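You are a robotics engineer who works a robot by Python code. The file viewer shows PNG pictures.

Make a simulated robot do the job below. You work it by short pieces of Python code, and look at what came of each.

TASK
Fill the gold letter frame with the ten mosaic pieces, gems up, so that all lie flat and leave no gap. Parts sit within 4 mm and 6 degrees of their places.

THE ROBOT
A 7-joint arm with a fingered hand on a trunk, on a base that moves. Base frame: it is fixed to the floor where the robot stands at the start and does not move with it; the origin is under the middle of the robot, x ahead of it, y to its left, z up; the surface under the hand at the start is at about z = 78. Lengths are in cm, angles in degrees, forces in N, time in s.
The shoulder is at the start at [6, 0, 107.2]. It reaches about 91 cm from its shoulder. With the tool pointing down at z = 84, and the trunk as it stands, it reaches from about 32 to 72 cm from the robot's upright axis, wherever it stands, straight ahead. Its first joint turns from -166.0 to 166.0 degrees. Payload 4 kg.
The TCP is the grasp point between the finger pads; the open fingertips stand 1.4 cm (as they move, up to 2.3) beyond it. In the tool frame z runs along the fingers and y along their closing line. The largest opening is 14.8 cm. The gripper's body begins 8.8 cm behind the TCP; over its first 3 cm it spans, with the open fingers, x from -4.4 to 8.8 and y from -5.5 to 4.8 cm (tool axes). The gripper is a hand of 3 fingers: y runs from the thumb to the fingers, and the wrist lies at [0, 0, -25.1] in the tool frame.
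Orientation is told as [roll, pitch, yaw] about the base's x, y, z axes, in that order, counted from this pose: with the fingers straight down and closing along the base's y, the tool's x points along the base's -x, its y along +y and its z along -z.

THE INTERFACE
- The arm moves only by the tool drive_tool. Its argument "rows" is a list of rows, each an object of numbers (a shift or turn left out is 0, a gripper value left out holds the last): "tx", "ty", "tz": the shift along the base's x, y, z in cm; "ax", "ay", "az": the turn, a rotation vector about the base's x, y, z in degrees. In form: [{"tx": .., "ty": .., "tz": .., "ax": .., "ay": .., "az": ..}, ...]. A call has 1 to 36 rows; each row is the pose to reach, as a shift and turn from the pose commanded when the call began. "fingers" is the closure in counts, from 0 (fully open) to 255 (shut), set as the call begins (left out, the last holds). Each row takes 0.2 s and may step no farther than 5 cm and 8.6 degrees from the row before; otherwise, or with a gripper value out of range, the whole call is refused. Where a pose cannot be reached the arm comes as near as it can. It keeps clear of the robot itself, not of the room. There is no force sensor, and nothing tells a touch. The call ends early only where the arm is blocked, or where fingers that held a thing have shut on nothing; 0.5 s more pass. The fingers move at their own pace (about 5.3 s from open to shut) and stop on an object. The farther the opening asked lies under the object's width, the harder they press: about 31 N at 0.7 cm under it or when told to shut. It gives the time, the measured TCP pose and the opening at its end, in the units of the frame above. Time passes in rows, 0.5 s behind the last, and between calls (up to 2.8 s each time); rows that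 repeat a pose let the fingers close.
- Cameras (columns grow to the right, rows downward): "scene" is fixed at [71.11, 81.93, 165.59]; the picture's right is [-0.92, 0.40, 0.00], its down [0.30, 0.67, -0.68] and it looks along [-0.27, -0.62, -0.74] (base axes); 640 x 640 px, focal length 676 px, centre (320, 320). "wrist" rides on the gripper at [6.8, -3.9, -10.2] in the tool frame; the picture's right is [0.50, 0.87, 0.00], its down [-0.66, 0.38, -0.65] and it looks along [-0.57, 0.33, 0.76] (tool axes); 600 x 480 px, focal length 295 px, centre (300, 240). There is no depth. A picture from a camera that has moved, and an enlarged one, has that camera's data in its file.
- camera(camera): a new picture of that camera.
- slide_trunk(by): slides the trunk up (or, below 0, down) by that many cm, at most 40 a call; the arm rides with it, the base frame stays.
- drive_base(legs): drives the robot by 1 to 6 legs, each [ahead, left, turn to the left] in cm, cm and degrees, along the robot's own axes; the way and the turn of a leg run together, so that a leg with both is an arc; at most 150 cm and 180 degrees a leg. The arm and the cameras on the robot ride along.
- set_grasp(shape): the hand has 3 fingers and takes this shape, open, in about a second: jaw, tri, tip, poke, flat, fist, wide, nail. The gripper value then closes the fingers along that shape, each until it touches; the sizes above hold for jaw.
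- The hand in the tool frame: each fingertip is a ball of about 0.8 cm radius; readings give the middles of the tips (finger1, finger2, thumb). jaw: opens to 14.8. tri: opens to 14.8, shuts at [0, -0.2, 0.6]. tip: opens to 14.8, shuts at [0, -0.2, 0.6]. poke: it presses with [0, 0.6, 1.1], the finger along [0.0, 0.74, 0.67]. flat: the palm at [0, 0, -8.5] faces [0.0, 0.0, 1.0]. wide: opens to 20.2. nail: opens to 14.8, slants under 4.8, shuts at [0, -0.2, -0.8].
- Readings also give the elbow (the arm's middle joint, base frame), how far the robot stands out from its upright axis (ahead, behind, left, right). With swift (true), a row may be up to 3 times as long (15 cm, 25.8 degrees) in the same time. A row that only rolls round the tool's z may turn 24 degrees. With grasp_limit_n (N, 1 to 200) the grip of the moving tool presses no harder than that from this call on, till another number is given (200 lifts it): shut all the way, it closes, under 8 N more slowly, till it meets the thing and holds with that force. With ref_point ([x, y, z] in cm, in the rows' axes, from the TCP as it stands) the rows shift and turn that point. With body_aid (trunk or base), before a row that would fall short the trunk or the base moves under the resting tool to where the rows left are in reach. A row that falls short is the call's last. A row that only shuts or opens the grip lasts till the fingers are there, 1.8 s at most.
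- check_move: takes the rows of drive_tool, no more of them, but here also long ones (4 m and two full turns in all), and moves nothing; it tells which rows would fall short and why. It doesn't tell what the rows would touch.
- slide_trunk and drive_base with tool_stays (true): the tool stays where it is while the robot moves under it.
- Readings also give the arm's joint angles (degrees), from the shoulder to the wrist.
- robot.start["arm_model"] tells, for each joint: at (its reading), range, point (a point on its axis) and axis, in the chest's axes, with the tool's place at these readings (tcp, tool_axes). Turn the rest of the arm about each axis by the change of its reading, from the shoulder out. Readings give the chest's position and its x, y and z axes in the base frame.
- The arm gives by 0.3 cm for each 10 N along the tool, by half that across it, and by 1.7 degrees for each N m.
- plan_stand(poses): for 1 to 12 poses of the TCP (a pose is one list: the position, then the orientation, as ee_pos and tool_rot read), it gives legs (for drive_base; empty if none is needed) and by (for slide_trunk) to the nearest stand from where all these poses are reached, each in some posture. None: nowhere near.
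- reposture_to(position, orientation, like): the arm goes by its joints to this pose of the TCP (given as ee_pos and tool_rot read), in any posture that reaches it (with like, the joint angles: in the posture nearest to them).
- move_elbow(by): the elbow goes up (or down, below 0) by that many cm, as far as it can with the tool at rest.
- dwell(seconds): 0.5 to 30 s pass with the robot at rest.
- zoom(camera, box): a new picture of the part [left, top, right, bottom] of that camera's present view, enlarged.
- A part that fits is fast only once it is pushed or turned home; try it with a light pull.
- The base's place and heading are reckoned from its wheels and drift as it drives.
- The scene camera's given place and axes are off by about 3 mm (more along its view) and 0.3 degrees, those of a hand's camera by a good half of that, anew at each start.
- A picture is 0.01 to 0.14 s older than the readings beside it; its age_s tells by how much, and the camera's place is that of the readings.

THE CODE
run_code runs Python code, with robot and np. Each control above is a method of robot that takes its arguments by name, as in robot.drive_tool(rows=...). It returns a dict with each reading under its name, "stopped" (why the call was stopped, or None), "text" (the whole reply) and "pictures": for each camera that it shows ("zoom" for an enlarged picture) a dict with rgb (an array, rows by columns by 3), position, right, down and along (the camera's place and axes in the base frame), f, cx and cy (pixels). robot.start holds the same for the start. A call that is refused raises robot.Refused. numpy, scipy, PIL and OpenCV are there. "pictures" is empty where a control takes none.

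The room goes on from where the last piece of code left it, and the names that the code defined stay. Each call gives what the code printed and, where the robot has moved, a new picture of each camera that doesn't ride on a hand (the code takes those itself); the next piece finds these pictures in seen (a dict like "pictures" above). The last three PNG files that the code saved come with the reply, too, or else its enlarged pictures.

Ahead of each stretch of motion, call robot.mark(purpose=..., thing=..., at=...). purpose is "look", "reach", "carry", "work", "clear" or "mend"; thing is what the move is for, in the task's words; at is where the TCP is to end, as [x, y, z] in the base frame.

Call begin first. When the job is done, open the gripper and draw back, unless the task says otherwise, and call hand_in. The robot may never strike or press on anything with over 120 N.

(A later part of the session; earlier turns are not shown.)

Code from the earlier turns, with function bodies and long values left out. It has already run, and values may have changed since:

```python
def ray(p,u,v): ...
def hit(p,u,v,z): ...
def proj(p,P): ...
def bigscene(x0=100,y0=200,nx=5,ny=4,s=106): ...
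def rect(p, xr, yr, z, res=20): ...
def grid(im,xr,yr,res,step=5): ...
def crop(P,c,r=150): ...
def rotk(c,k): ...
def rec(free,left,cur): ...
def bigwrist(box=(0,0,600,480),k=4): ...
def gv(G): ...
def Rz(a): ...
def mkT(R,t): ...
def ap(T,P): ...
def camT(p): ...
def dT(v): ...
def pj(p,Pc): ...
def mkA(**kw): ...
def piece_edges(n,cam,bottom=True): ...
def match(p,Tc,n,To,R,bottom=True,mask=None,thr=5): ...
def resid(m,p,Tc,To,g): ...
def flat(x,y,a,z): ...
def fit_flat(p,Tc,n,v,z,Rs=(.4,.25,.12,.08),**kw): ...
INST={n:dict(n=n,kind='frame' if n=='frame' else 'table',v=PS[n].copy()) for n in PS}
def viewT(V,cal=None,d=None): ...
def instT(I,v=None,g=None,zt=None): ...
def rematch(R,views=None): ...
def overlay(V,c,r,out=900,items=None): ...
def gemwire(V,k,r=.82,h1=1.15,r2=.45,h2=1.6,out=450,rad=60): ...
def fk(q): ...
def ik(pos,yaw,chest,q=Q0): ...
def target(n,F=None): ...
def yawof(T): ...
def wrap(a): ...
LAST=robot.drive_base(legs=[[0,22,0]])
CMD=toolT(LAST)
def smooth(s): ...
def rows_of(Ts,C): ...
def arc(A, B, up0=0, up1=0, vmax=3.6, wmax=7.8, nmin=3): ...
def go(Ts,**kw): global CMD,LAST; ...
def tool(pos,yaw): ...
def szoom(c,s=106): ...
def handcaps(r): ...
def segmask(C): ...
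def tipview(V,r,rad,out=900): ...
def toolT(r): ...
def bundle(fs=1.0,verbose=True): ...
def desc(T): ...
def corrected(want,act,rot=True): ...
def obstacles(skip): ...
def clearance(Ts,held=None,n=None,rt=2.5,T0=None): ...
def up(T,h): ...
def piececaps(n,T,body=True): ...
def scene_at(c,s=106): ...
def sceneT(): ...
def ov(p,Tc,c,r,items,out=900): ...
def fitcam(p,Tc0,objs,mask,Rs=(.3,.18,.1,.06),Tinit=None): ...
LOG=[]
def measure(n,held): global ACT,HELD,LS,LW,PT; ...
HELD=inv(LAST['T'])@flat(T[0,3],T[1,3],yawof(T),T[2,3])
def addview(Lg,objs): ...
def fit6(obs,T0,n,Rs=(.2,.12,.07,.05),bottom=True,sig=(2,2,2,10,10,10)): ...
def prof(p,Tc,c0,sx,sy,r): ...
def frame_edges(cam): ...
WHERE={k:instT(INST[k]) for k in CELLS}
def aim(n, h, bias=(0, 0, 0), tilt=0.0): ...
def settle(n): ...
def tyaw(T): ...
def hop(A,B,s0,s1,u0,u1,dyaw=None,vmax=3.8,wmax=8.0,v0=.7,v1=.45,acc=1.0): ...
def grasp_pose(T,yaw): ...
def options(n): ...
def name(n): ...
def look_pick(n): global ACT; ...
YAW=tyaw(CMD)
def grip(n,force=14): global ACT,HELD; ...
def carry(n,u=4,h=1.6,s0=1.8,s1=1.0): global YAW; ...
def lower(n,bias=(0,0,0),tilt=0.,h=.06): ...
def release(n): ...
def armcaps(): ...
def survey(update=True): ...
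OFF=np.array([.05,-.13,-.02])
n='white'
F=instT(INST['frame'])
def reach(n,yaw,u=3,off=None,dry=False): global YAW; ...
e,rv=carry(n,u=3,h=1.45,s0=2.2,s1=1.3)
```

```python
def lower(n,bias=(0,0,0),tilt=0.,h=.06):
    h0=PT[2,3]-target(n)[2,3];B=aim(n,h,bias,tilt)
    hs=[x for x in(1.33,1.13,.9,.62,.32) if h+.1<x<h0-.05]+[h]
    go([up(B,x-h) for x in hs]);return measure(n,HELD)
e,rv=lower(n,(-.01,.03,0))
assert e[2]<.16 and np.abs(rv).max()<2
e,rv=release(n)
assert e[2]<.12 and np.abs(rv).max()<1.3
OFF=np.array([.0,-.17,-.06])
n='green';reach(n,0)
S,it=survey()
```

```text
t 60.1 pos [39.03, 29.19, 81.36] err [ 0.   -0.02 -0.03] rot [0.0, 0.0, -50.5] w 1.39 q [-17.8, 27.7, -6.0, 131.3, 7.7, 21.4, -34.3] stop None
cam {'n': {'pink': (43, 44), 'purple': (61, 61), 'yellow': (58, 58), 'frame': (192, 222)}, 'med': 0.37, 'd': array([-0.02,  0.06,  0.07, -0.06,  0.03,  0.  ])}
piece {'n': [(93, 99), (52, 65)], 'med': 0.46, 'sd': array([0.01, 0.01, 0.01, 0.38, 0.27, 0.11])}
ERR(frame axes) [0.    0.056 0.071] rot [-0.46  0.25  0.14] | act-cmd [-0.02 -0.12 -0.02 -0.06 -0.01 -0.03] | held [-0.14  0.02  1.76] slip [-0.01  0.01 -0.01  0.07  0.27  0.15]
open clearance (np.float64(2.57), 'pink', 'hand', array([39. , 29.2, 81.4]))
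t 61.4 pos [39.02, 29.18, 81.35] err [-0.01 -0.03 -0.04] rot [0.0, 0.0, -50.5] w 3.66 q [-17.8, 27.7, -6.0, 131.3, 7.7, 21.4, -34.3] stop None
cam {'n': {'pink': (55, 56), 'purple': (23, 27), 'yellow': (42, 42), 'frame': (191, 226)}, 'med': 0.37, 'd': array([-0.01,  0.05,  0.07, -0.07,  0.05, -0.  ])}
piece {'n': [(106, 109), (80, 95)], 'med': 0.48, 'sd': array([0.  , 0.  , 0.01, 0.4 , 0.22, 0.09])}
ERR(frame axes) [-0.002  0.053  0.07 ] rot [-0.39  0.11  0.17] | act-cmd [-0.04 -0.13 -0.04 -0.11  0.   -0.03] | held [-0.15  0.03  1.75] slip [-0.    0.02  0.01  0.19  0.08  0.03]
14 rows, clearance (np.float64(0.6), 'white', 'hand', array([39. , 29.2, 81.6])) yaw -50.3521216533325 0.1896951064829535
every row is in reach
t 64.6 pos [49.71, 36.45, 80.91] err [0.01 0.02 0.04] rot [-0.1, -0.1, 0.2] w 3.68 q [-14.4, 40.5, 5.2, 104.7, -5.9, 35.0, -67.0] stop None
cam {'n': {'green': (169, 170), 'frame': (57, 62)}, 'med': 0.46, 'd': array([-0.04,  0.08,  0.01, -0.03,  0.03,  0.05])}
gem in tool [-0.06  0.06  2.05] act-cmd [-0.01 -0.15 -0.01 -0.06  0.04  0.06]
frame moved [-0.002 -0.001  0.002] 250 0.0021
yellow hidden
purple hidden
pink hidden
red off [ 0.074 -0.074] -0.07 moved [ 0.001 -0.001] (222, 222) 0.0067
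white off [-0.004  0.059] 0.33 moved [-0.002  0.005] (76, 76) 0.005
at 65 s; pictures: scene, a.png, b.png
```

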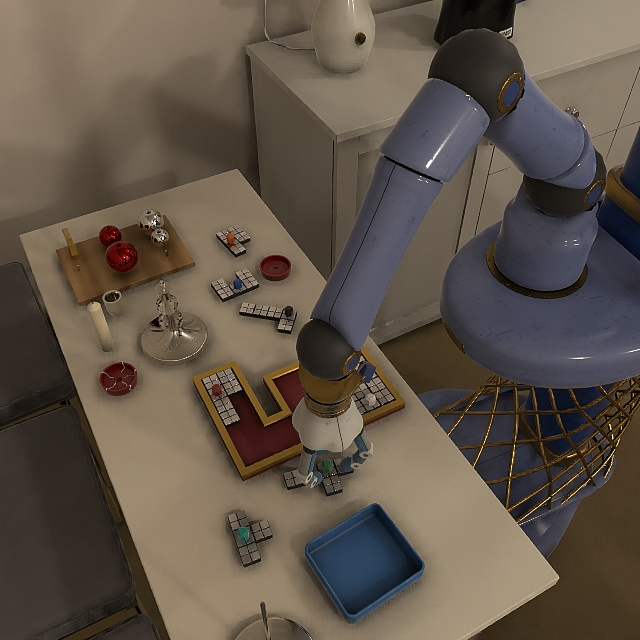

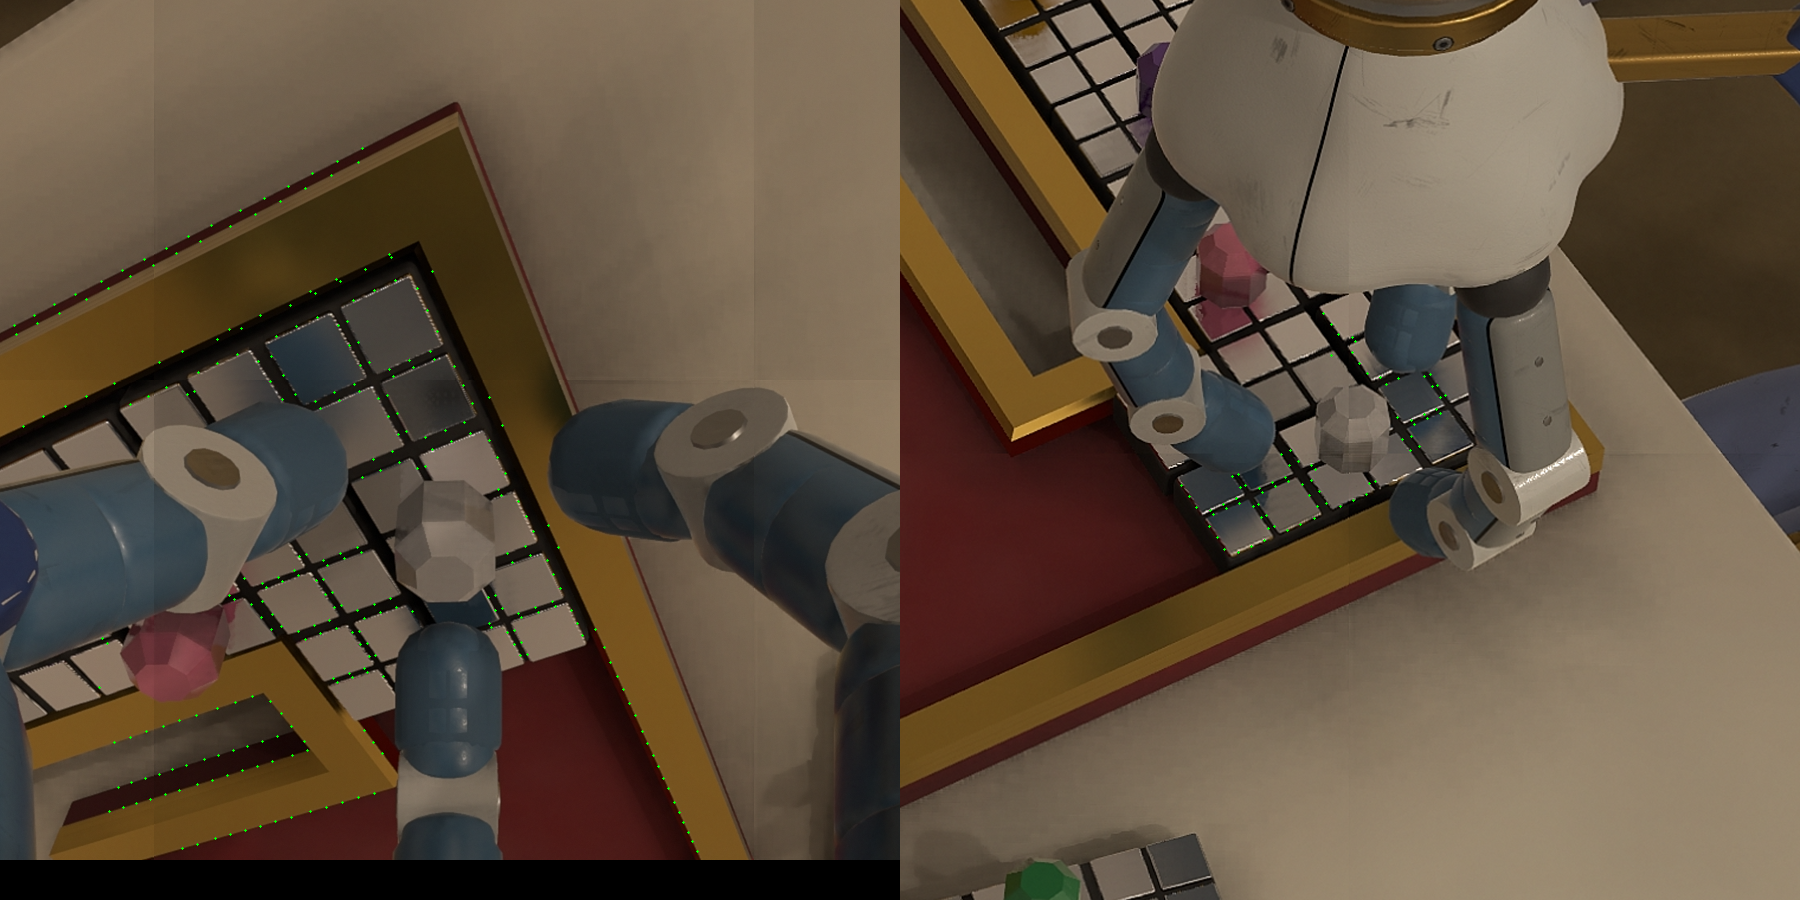

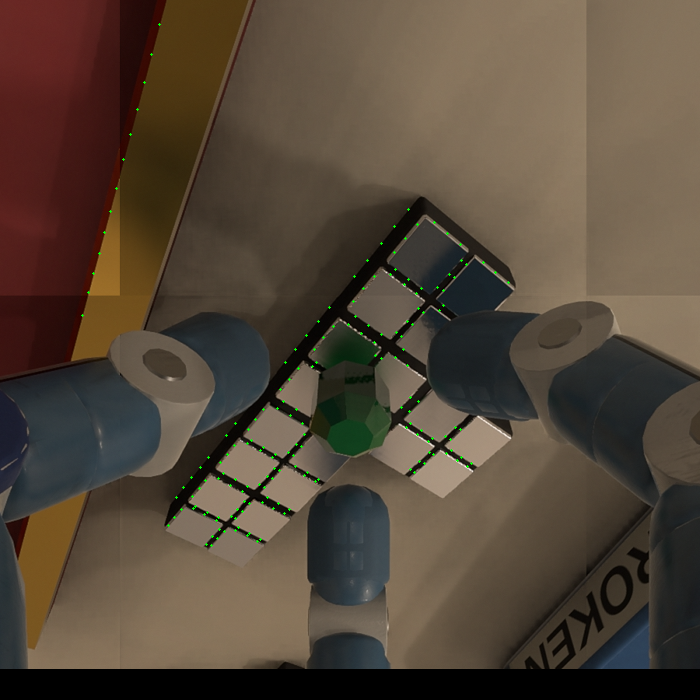

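```python
OFFP=np.array([-.03,-.17,-.03])
grip(n);e,rv=carry(n,u=2,h=1.5,s0=2.2,s1=1.3)
```

```text
t 65.8 pos [49.65, 36.37, 80.61] err [-0.05 -0.04  0.03] rot [-0.1, -0.1, 0.2] w 0.81 q [-14.4, 40.8, 5.2, 104.8, -6.0, 34.6, -67.0] stop None
[[1.2, 0.71, 0.64], [-1.32, 0.73, 0.68], [0.04, -1.41, 0.75]]
grip {'n': [(107, 110)], 'med': 0.6, 'sd': array([0.02, 0.02, 0.04, 0.46, 0.34, 0.15])} [-0.01 -0.09  0.04  0.64  0.43  0.44]
held [-0.04 -0.    1.72]
14 rows, clearance (np.float64(1.18), 'red', 'piece', array([56.9, 25.3, 83.9]))
t 69.0 pos [56.93, 25.26, 82.84] err [ 0.   -0.02  0.05] rot [0.2, -0.2, -79.4] w 1.12 q [-13.6, 44.8, -13.9, 92.6, 13.9, 44.0, -17.1] stop None
cam {'n': {'black': (73, 82), 'red': (88, 88), 'frame': (129, 152)}, 'med': 0.32, 'd': array([ 0.07,  0.06,  0.07, -0.14,  0.08,  0.13])}
piece {'n': [(91, 100), (55, 64)], 'med': 0.34, 'sd': array([0.  , 0.01, 0.01, 0.11, 0.27, 0.07])}
ERR(frame axes) [-0.024 -0.03   1.544] rot [-0.08  0.86  0.15] | act-cmd [-0.07 -0.16 -0.03  0.2  -0.18 -0.03] | held [-0.08 -0.    1.68] slip [ 0.04  0.01  0.04 -1.14  0.16  0.18]
at 69 s; pictures: scene, b.png, a.png
```

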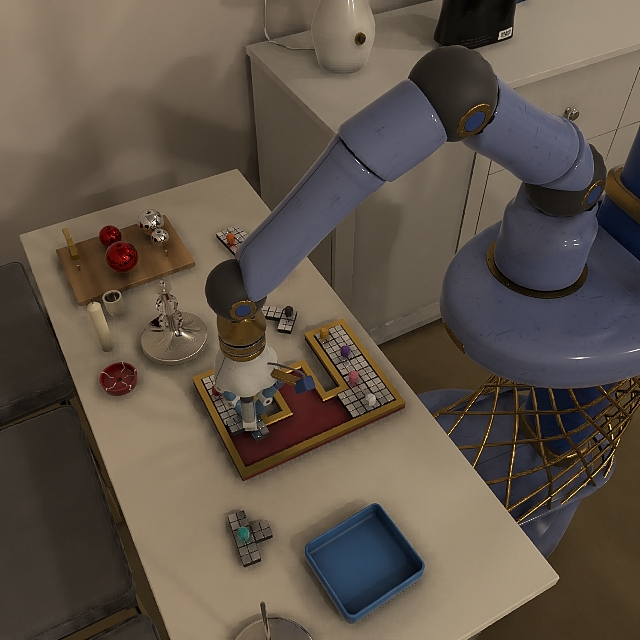

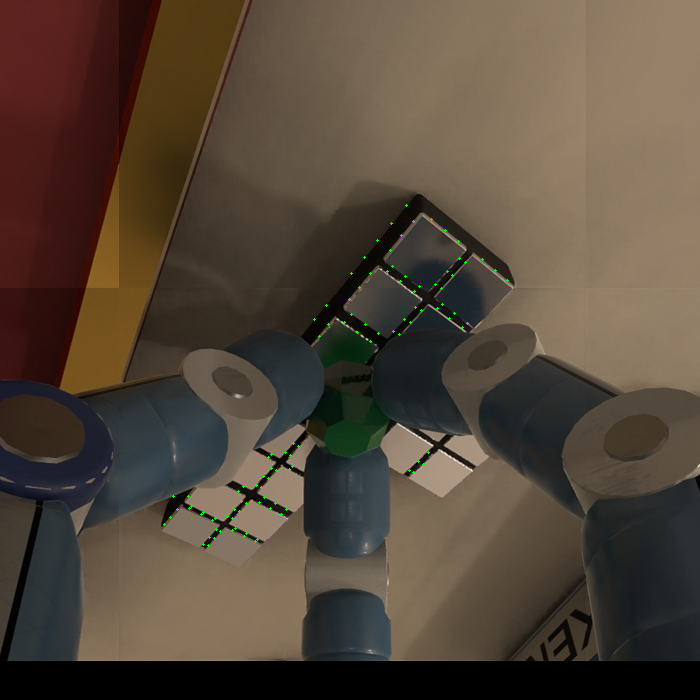

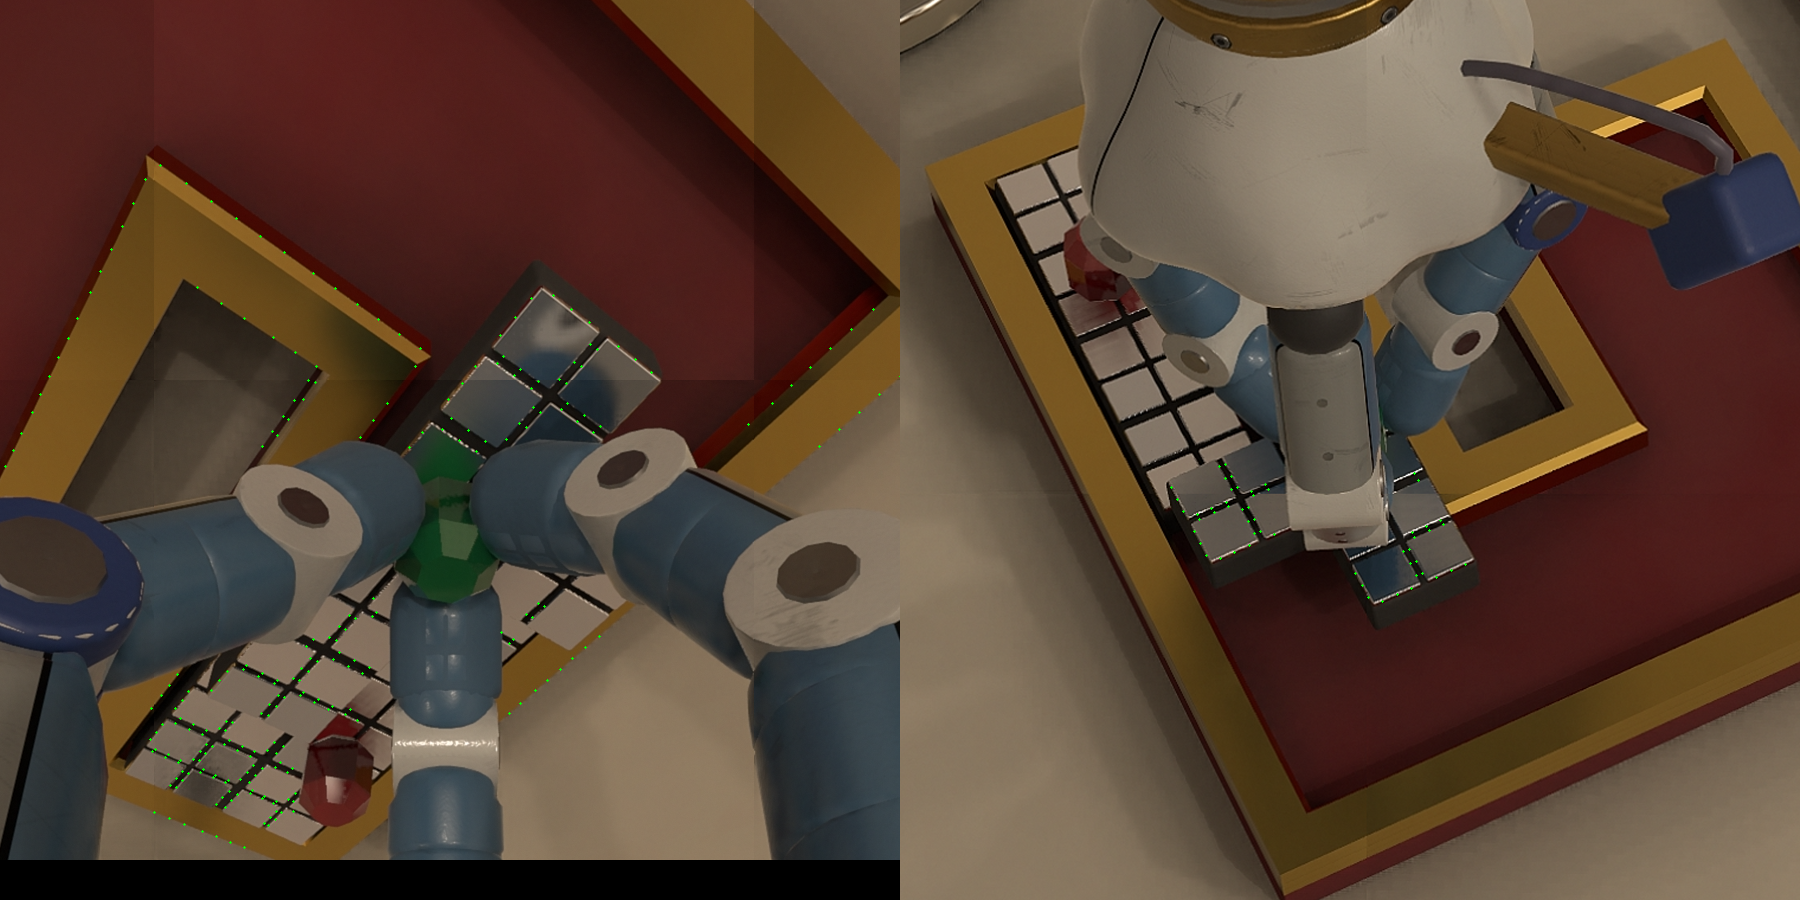

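```python
e,rv=lower(n,(.015,-.06,0))
assert e[2]<.16 and np.abs(rv).max()<2
e,rv=release(n)
assert e[2]<.12 and np.abs(rv).max()<1.3
OFF=np.array([-.12,-.15,-.04])
n='blue';reach(n,-60)
S,it=survey()
```

```text
t 70.5 pos [56.96, 25.22, 81.2] err [-0.01 -0.03 -0.1 ] rot [0.3, -0.2, -79.3] w 1.12 q [-13.3, 46.6, -13.3, 92.3, 14.2, 42.5, -17.4] stop None
cam {'n': {'black': (14, 14), 'red': (120, 121), 'frame': (96, 113)}, 'med': 0.33, 'd': array([ 0.08,  0.06,  0.05, -0.05,  0.15,  0.06])}
piece {'n': [(91, 100), (55, 64)], 'med': 0.36, 'sd': array([0.  , 0.01, 0.01, 0.12, 0.29, 0.08])}
ERR(frame axes) [ 0.089 -0.003  0.074] rot [0.03 0.19 0.07] | act-cmd [ 0.   -0.1  -0.02  0.23 -0.2   0.17] | held [-0.08  0.    1.67] slip [ 0.    0.    0.01  0.64  0.09 -0.13]
open clearance (np.float64(2.83), 'red', 'hand', array([57. , 25.3, 81.3]))
t 72.2 pos [56.96, 25.23, 81.19] err [-0.01 -0.02 -0.11] rot [-0.1, 0.2, -79.2] w 3.95 q [-13.1, 46.8, -13.2, 91.9, 14.3, 43.1, -17.5] stop None
cam {'n': {'black': (14, 14), 'red': (148, 150), 'frame': (113, 134)}, 'med': 0.34, 'd': array([ 0.08,  0.03,  0.13, -0.07,  0.13, -0.01])}
piece {'n': [(160, 178), (49, 57)], 'med': 0.39, 'sd': array([0.  , 0.01, 0.01, 0.12, 0.22, 0.08])}
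ERR(frame axes) [0.088 0.004 0.07 ] rot [0.03 0.1  0.06] | act-cmd [-0.01 -0.09 -0.04 -0.15  0.07  0.16] | held [-0.09  0.02  1.65] slip [ 0.01  0.02  0.02  0.5  -0.24 -0.01]
18 rows, clearance (np.float64(0.48), 'cup', 'hand', array([49.1, -3.7, 80.9])) yaw -79.34258751054703 -59.81061354057312
every row is in reach
t 76.2 pos [49.02, -3.64, 80.95] err [-0.08  0.07  0.1 ] rot [0.3, 0.0, -60.1] w 3.72 q [24.1, 45.6, -9.3, 94.7, 10.5, 40.4, -68.7] stop None
cam {'n': {'orange': (91, 99), 'blue': (123, 125), 'black': (104, 108)}, 'med': 0.62, 'd': array([-0.14,  0.15,  0.13,  0.05,  0.02,  0.05])}
gem in tool [-0.08  0.1   2.06] act-cmd [-0.16 -0.14  0.02  0.21  0.05 -0.15]
frame moved [-0.    -0.002  0.006] 470 0.0019
yellow off [-0.016 -0.081] -0.02 moved [-0.002 -0.   ] (95, 95) 0.0063
purple off [-0.012 -0.153] -0.26 moved [-0.001 -0.   ] (125, 125) 0.0071
pink off [0.08  0.013] 0.06 moved [-0.001  0.   ] (176, 176) 0.0062
red off [ 0.074 -0.072] -0.09 moved [-0.001  0.001] (222, 222) 0.0064
white off [-0.005  0.055] 0.25 moved [-0.001 -0.003] (137, 137) 0.0069
green off [0.082 0.008] -0.01 moved [-0.006  0.004] (176, 176) 0.0049
at 76 s; pictures: scene, a.png, b.png
```

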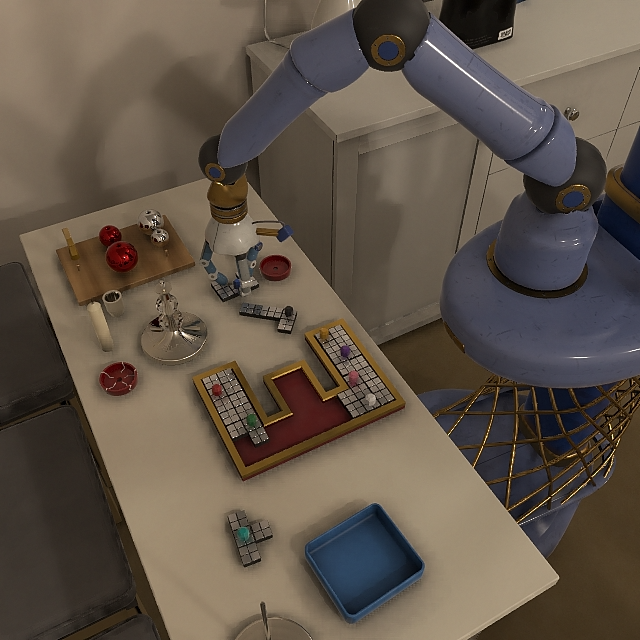

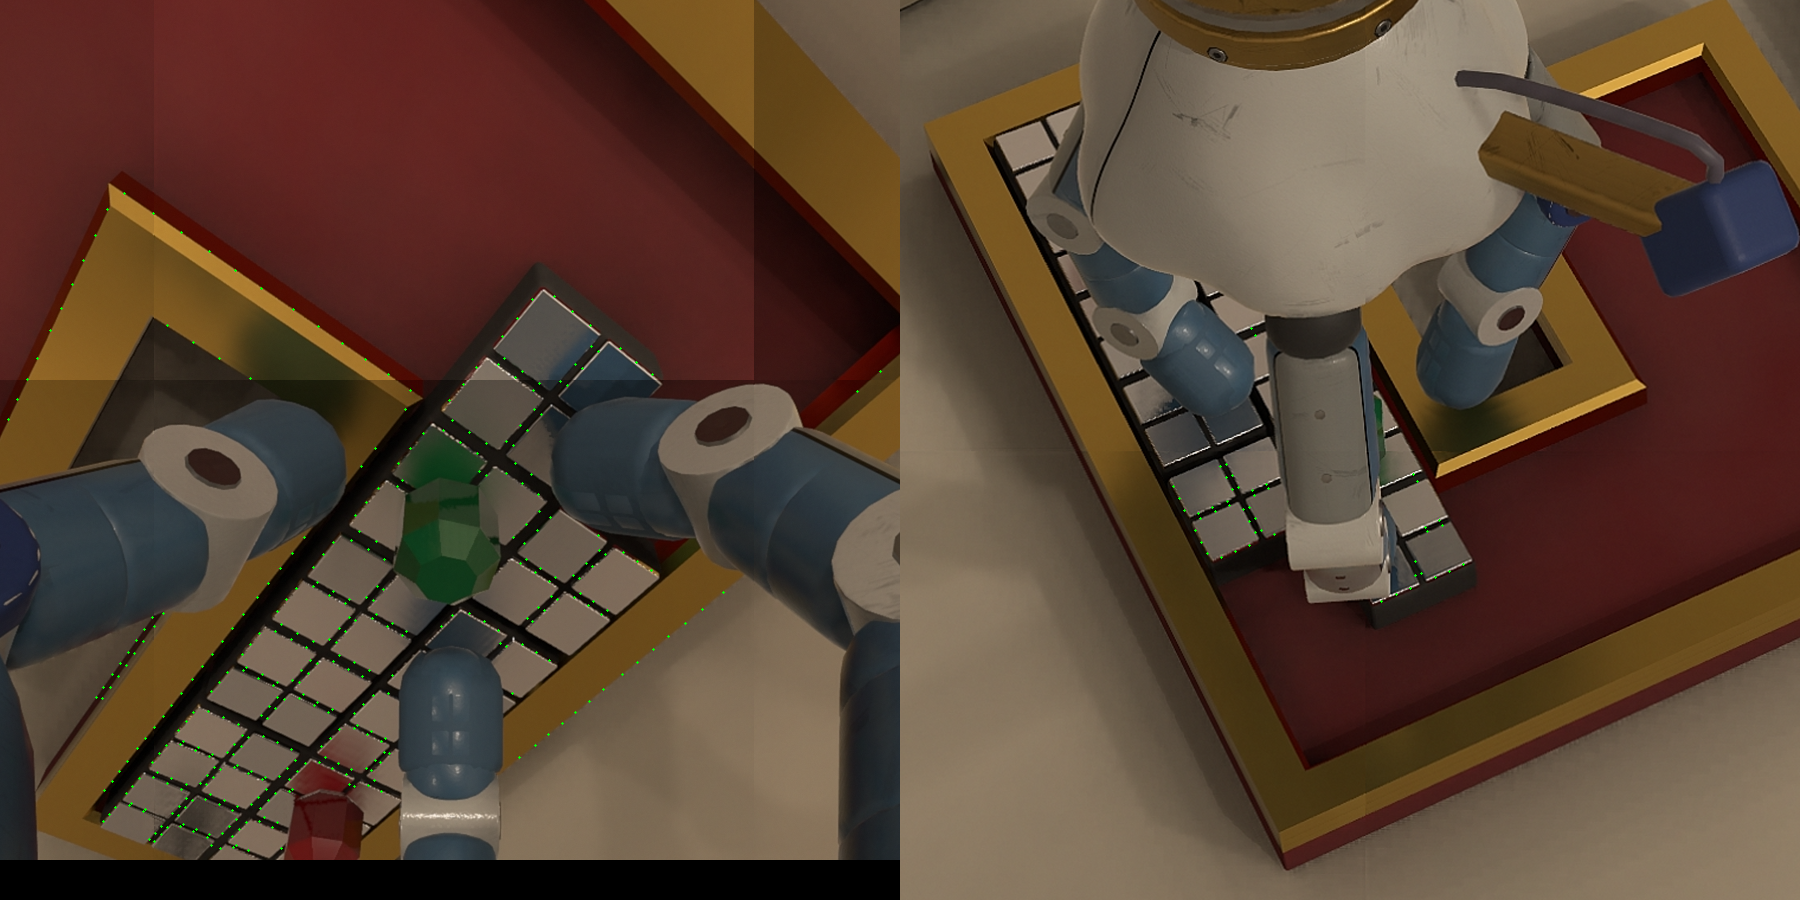

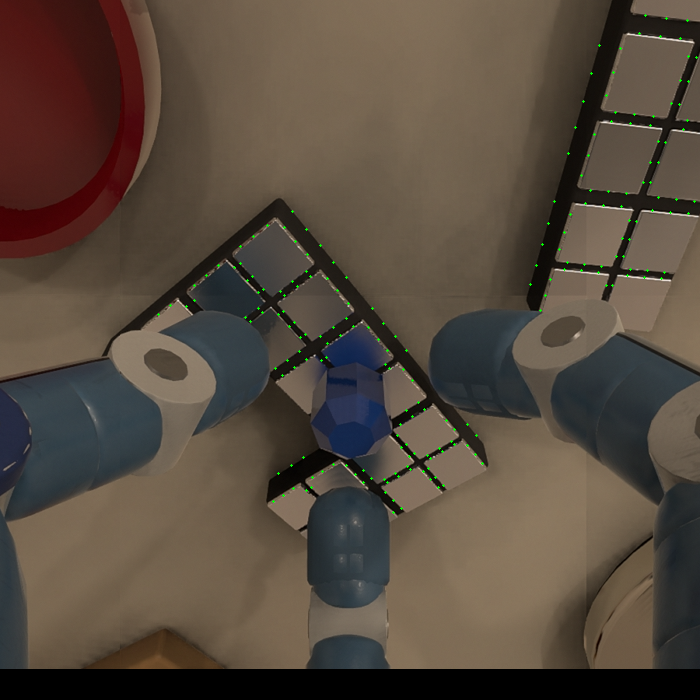

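```python
OFFP=np.array([-.07,-.15,-.03])
grip(n);e,rv=carry(n,u=3,h=1.6,s0=2.4,s1=1.8)
```

```text
t 77.5 pos [49.05, -3.77, 80.55] err [-0.09 -0.05  0.  ] rot [0.3, -0.1, -60.1] w 0.95 q [24.2, 45.9, -9.2, 94.7, 10.6, 40.0, -68.7] stop None
[[1.38, 0.77, 0.73], [-1.52, 0.72, 0.67], [-0.06, -1.06, 0.66]]
grip {'n': [(96, 96)], 'med': 0.62, 'sd': array([0.02, 0.01, 0.03, 0.45, 0.28, 0.15])} [ 0.22  0.1   0.06 -0.02  0.15 -0.97]
held [-0.08  0.31  1.7 ]
16 rows, clearance (np.float64(1.03), 'green', 'piece', array([56.3, 30. , 84.5]))
t 81.3 pos [56.43, 30.08, 82.82] err [ 0.1  -0.05 -0.05] rot [0.0, 0.0, -63.3] w 1.21 q [-16.2, 44.5, -9.8, 92.3, 9.9, 44.1, -24.8] stop None
cam {'n': {'red': (77, 77), 'teal': (131, 134), 'green': (17, 18), 'frame': (70, 94)}, 'med': 0.38, 'd': array([ 0.01,  0.19,  0.1 ,  0.01, -0.05,  0.1 ])}
piece {'n': [(82, 92), (86, 97)], 'med': 0.64, 'sd': array([0.  , 0.01, 0.01, 0.35, 0.3 , 0.14])}
ERR(frame axes) [ 0.07  -0.072  1.671] rot [-0.   -0.02 -1.87] | act-cmd [-0.04 -0.19 -0.04 -0.01 -0.04 -0.14] | held [-0.12  0.35  1.63] slip [ 0.05 -0.03  0.08  0.18 -0.18 -1.73]
at 81 s; pictures: scene, b.png, a.png
```

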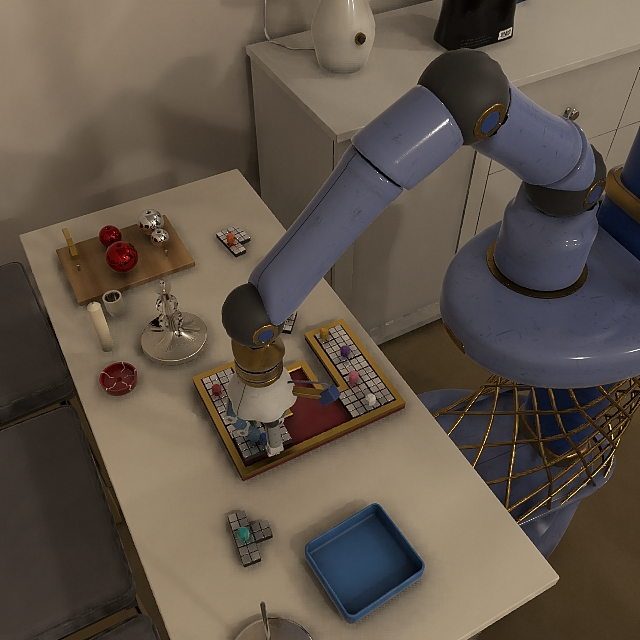

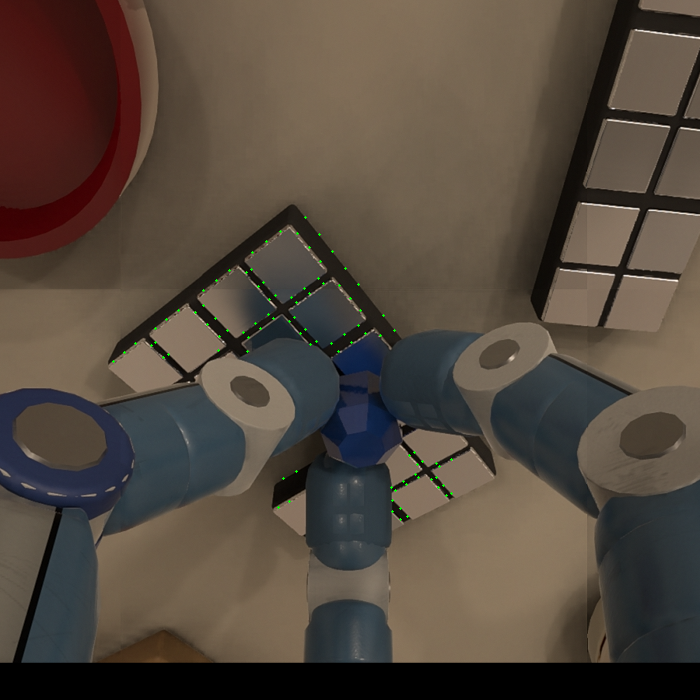

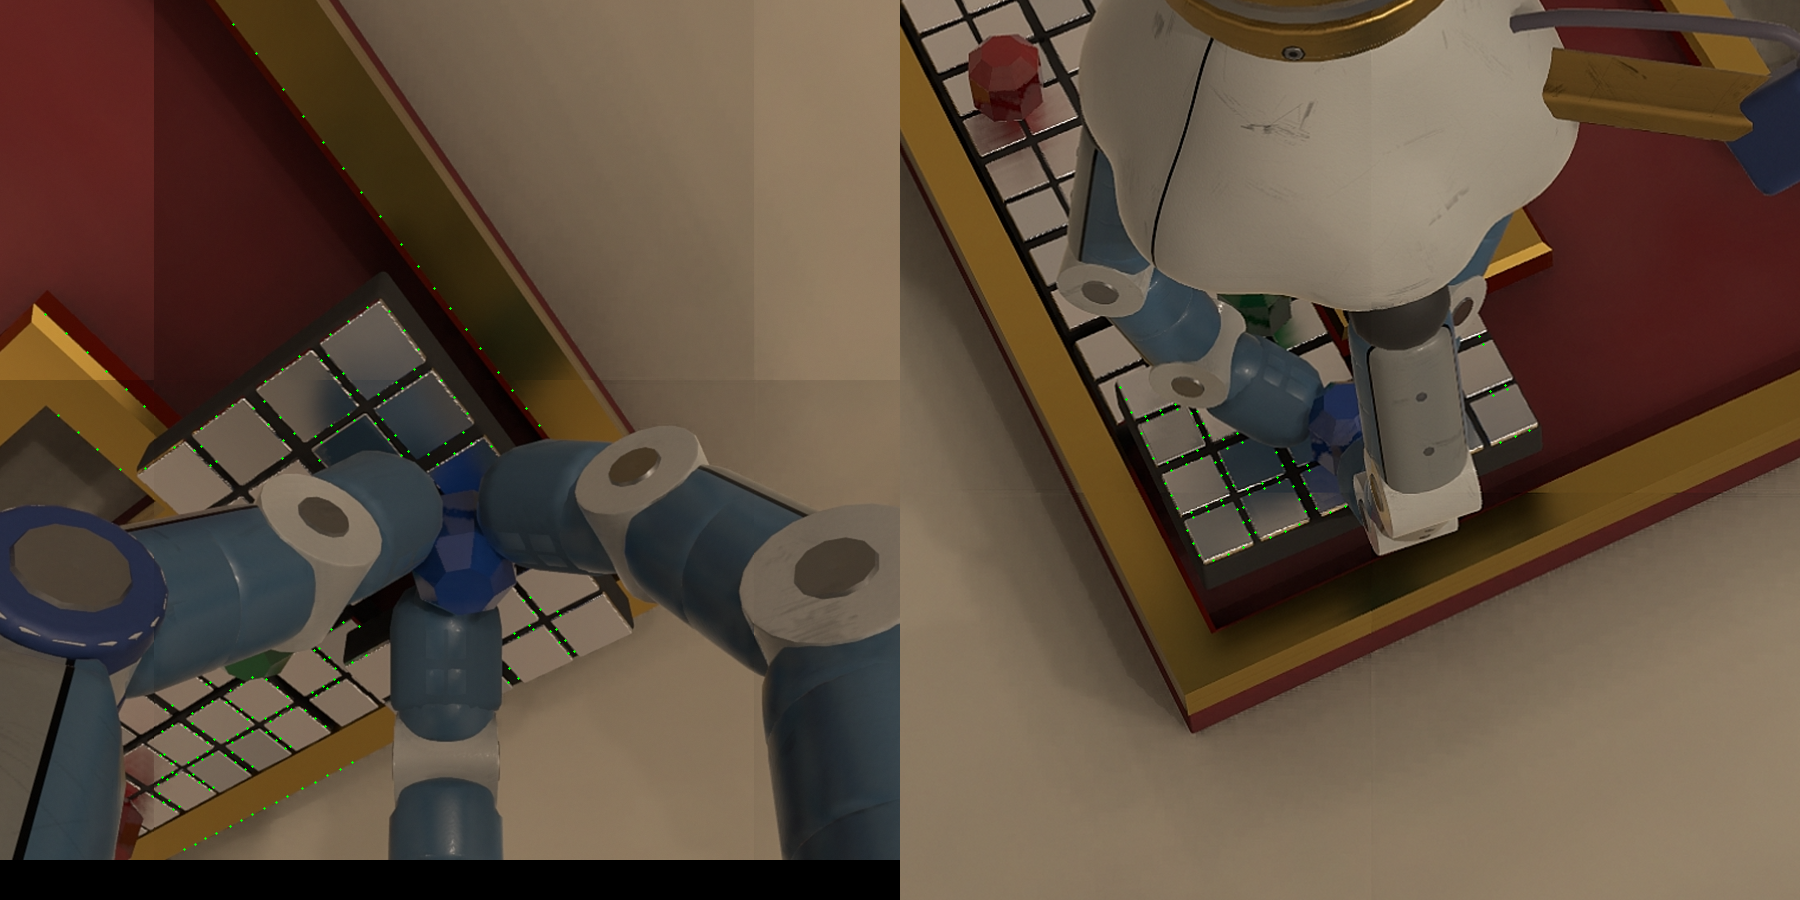

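```python
def lower(n,bias=(0,0,0),tilt=0.,h=.06):
    h0=PT[2,3]-target(n)[2,3];B=aim(n,h,bias,tilt)
    hs=[x for x in(1.35,1.1,.88,.62,.32) if h+.1<x<h0-.02]+[h]
    go([up(B,x-h) for x in hs]);return measure(n,HELD)
bias=(.035,.0,0)
e,rv=lower(n,bias,h=1.2)
assert np.abs(e[:2]-bias[:2]).max()<.1 and abs(rv[2])<.7
e,rv=lower(n,bias)
assert e[2]<.16 and np.abs(rv).max()<2
e,rv=release(n)
```

```text
t 81.9 pos [56.3, 30.3, 82.31] err [ 0.    0.11 -0.09] rot [0.0, -0.1, -61.3] w 1.21 q [-15.9, 44.9, -9.2, 92.5, 9.4, 43.5, -26.4] stop None
cam {'n': {'red': (60, 61), 'teal': (120, 123), 'green': (24, 25), 'frame': (78, 98)}, 'med': 0.36, 'd': array([ 0.05,  0.02, -0.09, -0.09, -0.02,  0.04])}
piece {'n': [(80, 92), (83, 95)], 'med': 0.5, 'sd': array([0.  , 0.01, 0.01, 0.35, 0.34, 0.16])}
ERR(frame axes) [0.01  0.005 1.133] rot [-0.34 -0.27  0.24] | act-cmd [-0.08 -0.18 -0.07 -0.05 -0.06 -0.04] | held [-0.13  0.35  1.66] slip [ 0.01 -0.01 -0.03 -0.32 -0.25  0.14]
t 83.2 pos [56.41, 30.21, 81.29] err [ 0.09  0.03 -0.03] rot [0.0, -0.1, -61.3] w 1.21 q [-15.7, 46.2, -9.0, 92.2, 9.6, 42.4, -26.4] stop None
cam {'n': {'red': (48, 50), 'teal': (114, 117), 'green': (38, 38), 'frame': (111, 130)}, 'med': 0.37, 'd': array([-0.03, -0.01, -0.04, -0.06, -0.03,  0.02])}
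piece {'n': [(90, 92), (83, 93)], 'med': 0.67, 'sd': array([0.  , 0.01, 0.01, 0.35, 0.27, 0.13])}
ERR(frame axes) [0.072 0.057 0.123] rot [ 0.07  0.   -0.01] | act-cmd [-0.03 -0.13 -0.05 -0.06 -0.04  0.17] | held [-0.11  0.35  1.61] slip [-0.01  0.01  0.05  0.42  0.22 -0.21]
open clearance (np.float64(2.2), 'green', 'hand', array([56.3, 30.2, 81.3]))
t 84.7 pos [56.41, 30.21, 81.32] err [ 0.09  0.03 -0.  ] rot [0.1, -0.1, -61.3] w 3.57 q [-15.7, 46.1, -9.0, 92.2, 9.6, 42.4, -26.4] stop None
cam {'n': {'red': (77, 79), 'teal': (88, 90), 'green': (113, 116), 'frame': (85, 105)}, 'med': 0.4, 'd': array([-0.02, -0.01, -0.05, -0.04, -0.02,  0.02])}
piece {'n': [(108, 113), (75, 84)], 'med': 0.44, 'sd': array([0.  , 0.01, 0.01, 0.36, 0.24, 0.11])}
ERR(frame axes) [0.088 0.038 0.067] rot [-0.05  0.04  0.04] | act-cmd [-0.02 -0.14 -0.02 -0.04 -0.05  0.17] | held [-0.13  0.35  1.7 ] slip [ 0.01 -0.01 -0.09 -0.13  0.07  0.05]
at 85 s; pictures: scene, a.png
```

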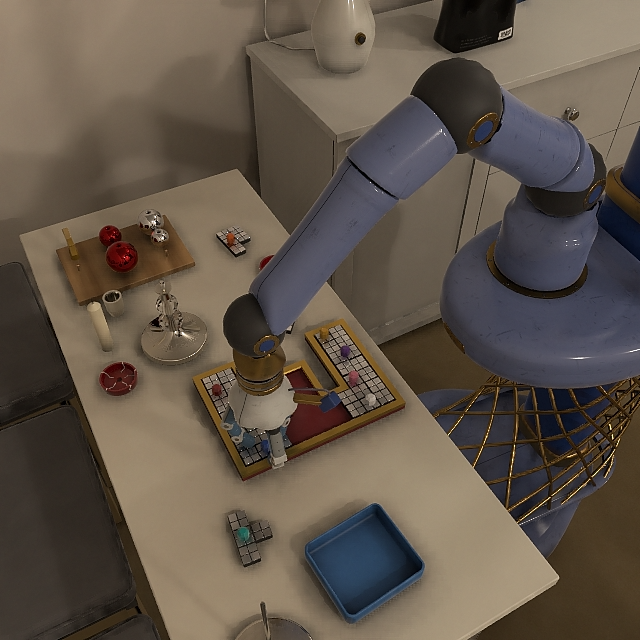

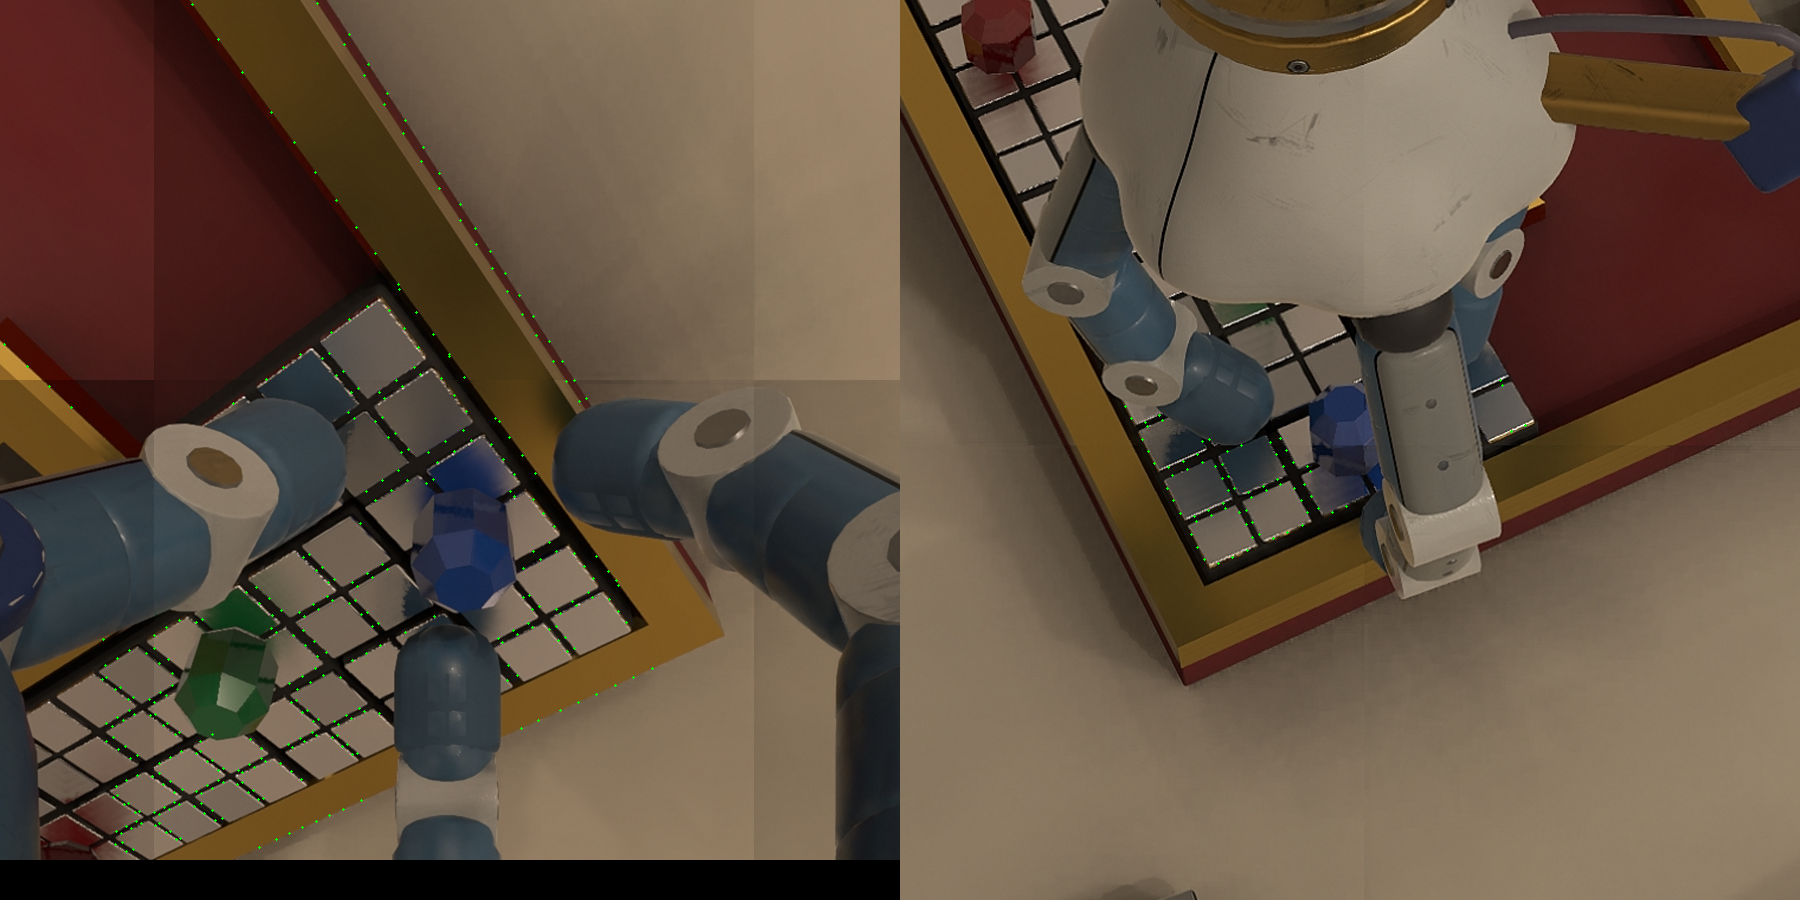

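```python
_obs=obstacles
def obstacles(skip): return _obs(skip)+[(58.7,-16,.5,82,'peg'),(58.8,-19,2,85,'ball'),(58.8,-23,2.8,86,'ball2'),(66.5,-16,3.2,87,'ball3')]
OFF=np.array([-.2,-.12,-.02])
n='orange';reach(n,-26,u=4)
S,it=survey()
```

```text
23 rows, clearance (np.float64(0.41), 'blue', 'hand', array([56.3, 30.2, 81.5])) yaw -61.37746037042448 -25.770470013695252
every row is in reach
t 89.6 pos [46.18, -16.32, 80.93] err [-0.06 -0.08  0.1 ] rot [0.2, 0.2, -25.9] w 3.5 q [41.5, 52.7, -3.3, 79.1, 3.7, 48.4, -110.1] stop None
cam {'n': {'orange': (132, 133), 'black': (11, 14)}, 'med': 0.53, 'd': array([-0.16, -0.01, -0.03,  0.01,  0.09,  0.07])}
gem in tool [-0.04  0.13  1.95] act-cmd [-0.21 -0.17 -0.08  0.19  0.23 -0.05]
frame moved [-0.001 -0.001  0.004] 440 0.002
yellow off [-0.015 -0.081] -0.02 moved [ 0.001 -0.   ] (95, 95) 0.0059
purple off [-0.011 -0.153] -0.26 moved [ 0.001 -0.   ] (125, 125) 0.0068
pink off [0.083 0.014] 0.06 moved [0.002 0.001] (176, 176) 0.0055
red off [ 0.074 -0.073] -0.09 moved [ 0.001 -0.   ] (222, 222) 0.0069
white off [-0.003  0.055] 0.25 moved [0.002 0.   ] (137, 137) 0.0064
green off [0.082 0.008] 0.0 moved [-0. -0.] (170, 170) 0.0052
blue off [0.079 0.042] 0.05 moved [-0.009  0.003] (185, 185) 0.0065
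at 90 s; pictures: scene, b.png
```

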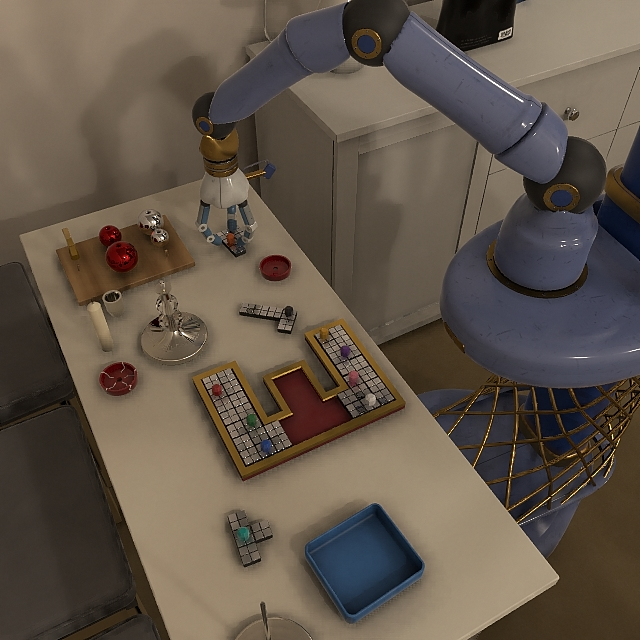

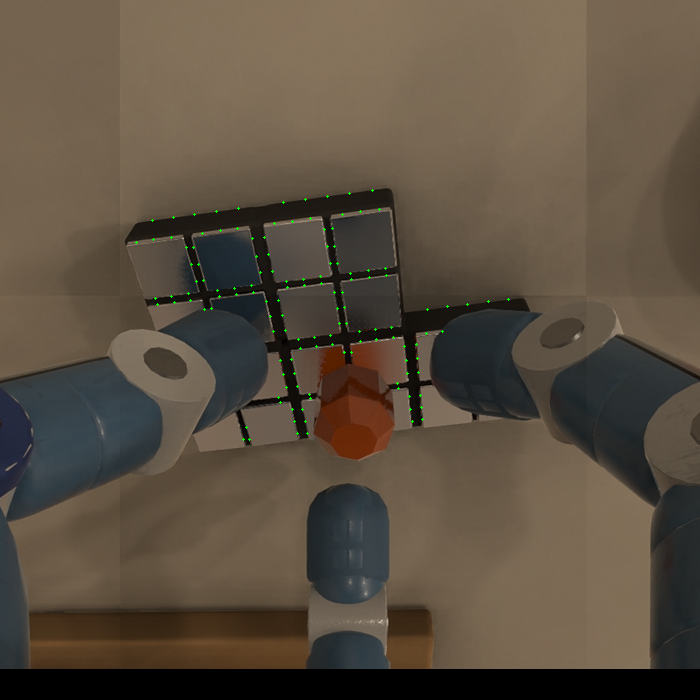

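```python
OFFP=np.array([-.06,-.16,-.03])
grip(n);e,rv=carry(n,u=3.5,h=1.5,s0=2.4,s1=1.5)
```

```text
t 90.9 pos [46.26, -16.28, 80.58] err [ 0.02 -0.1  -0.06] rot [0.2, 0.2, -25.9] w 1.1 q [41.3, 52.9, -3.3, 79.2, 3.7, 48.1, -110.0] stop None
[[1.27, 0.8, 0.54], [-1.15, 0.68, 0.56], [-0.02, -1.46, 0.64]]
grip {'n': [(108, 109)], 'med': 0.46, 'sd': array([0.01, 0.01, 0.03, 0.47, 0.43, 0.22])} [-0.08 -0.11  0.04  0.05 -0.98  0.32]
held [-0.03 -0.06  1.73]
17 rows, clearance (np.float64(1.97), 'cup', 'piece', array([ 46.7, -11.2,  85. ]))
t 94.7 pos [49.61, 22.3, 82.82] err [-0.04 -0.01  0.03] rot [0.2, 0.0, -34.3] w 1.16 q [-3.5, 35.2, -3.7, 110.5, 3.9, 34.3, -58.5] stop None
cam {'n': {'blue': (23, 23), 'black': (11, 13), 'red': (141, 151), 'teal': (77, 94), 'green': (70, 70), 'frame': (159, 190)}, 'med': 0.31, 'd': array([-0.06,  0.1 ,  0.12, -0.05, -0.07, -0.07])}
piece {'n': [(92, 106), (70, 84)], 'med': 0.37, 'sd': array([0.  , 0.  , 0.01, 0.2 , 0.43, 0.09])}
ERR(frame axes) [0.024 0.041 1.577] rot [0.75 0.15 0.19] | act-cmd [-0.07 -0.15  0.02  0.08 -0.07 -0.08] | held [-0.03 -0.02  1.7 ] slip [0.03 0.04 0.03 1.04 0.27 0.27]
at 95 s; pictures: scene, b.png, a.png
```

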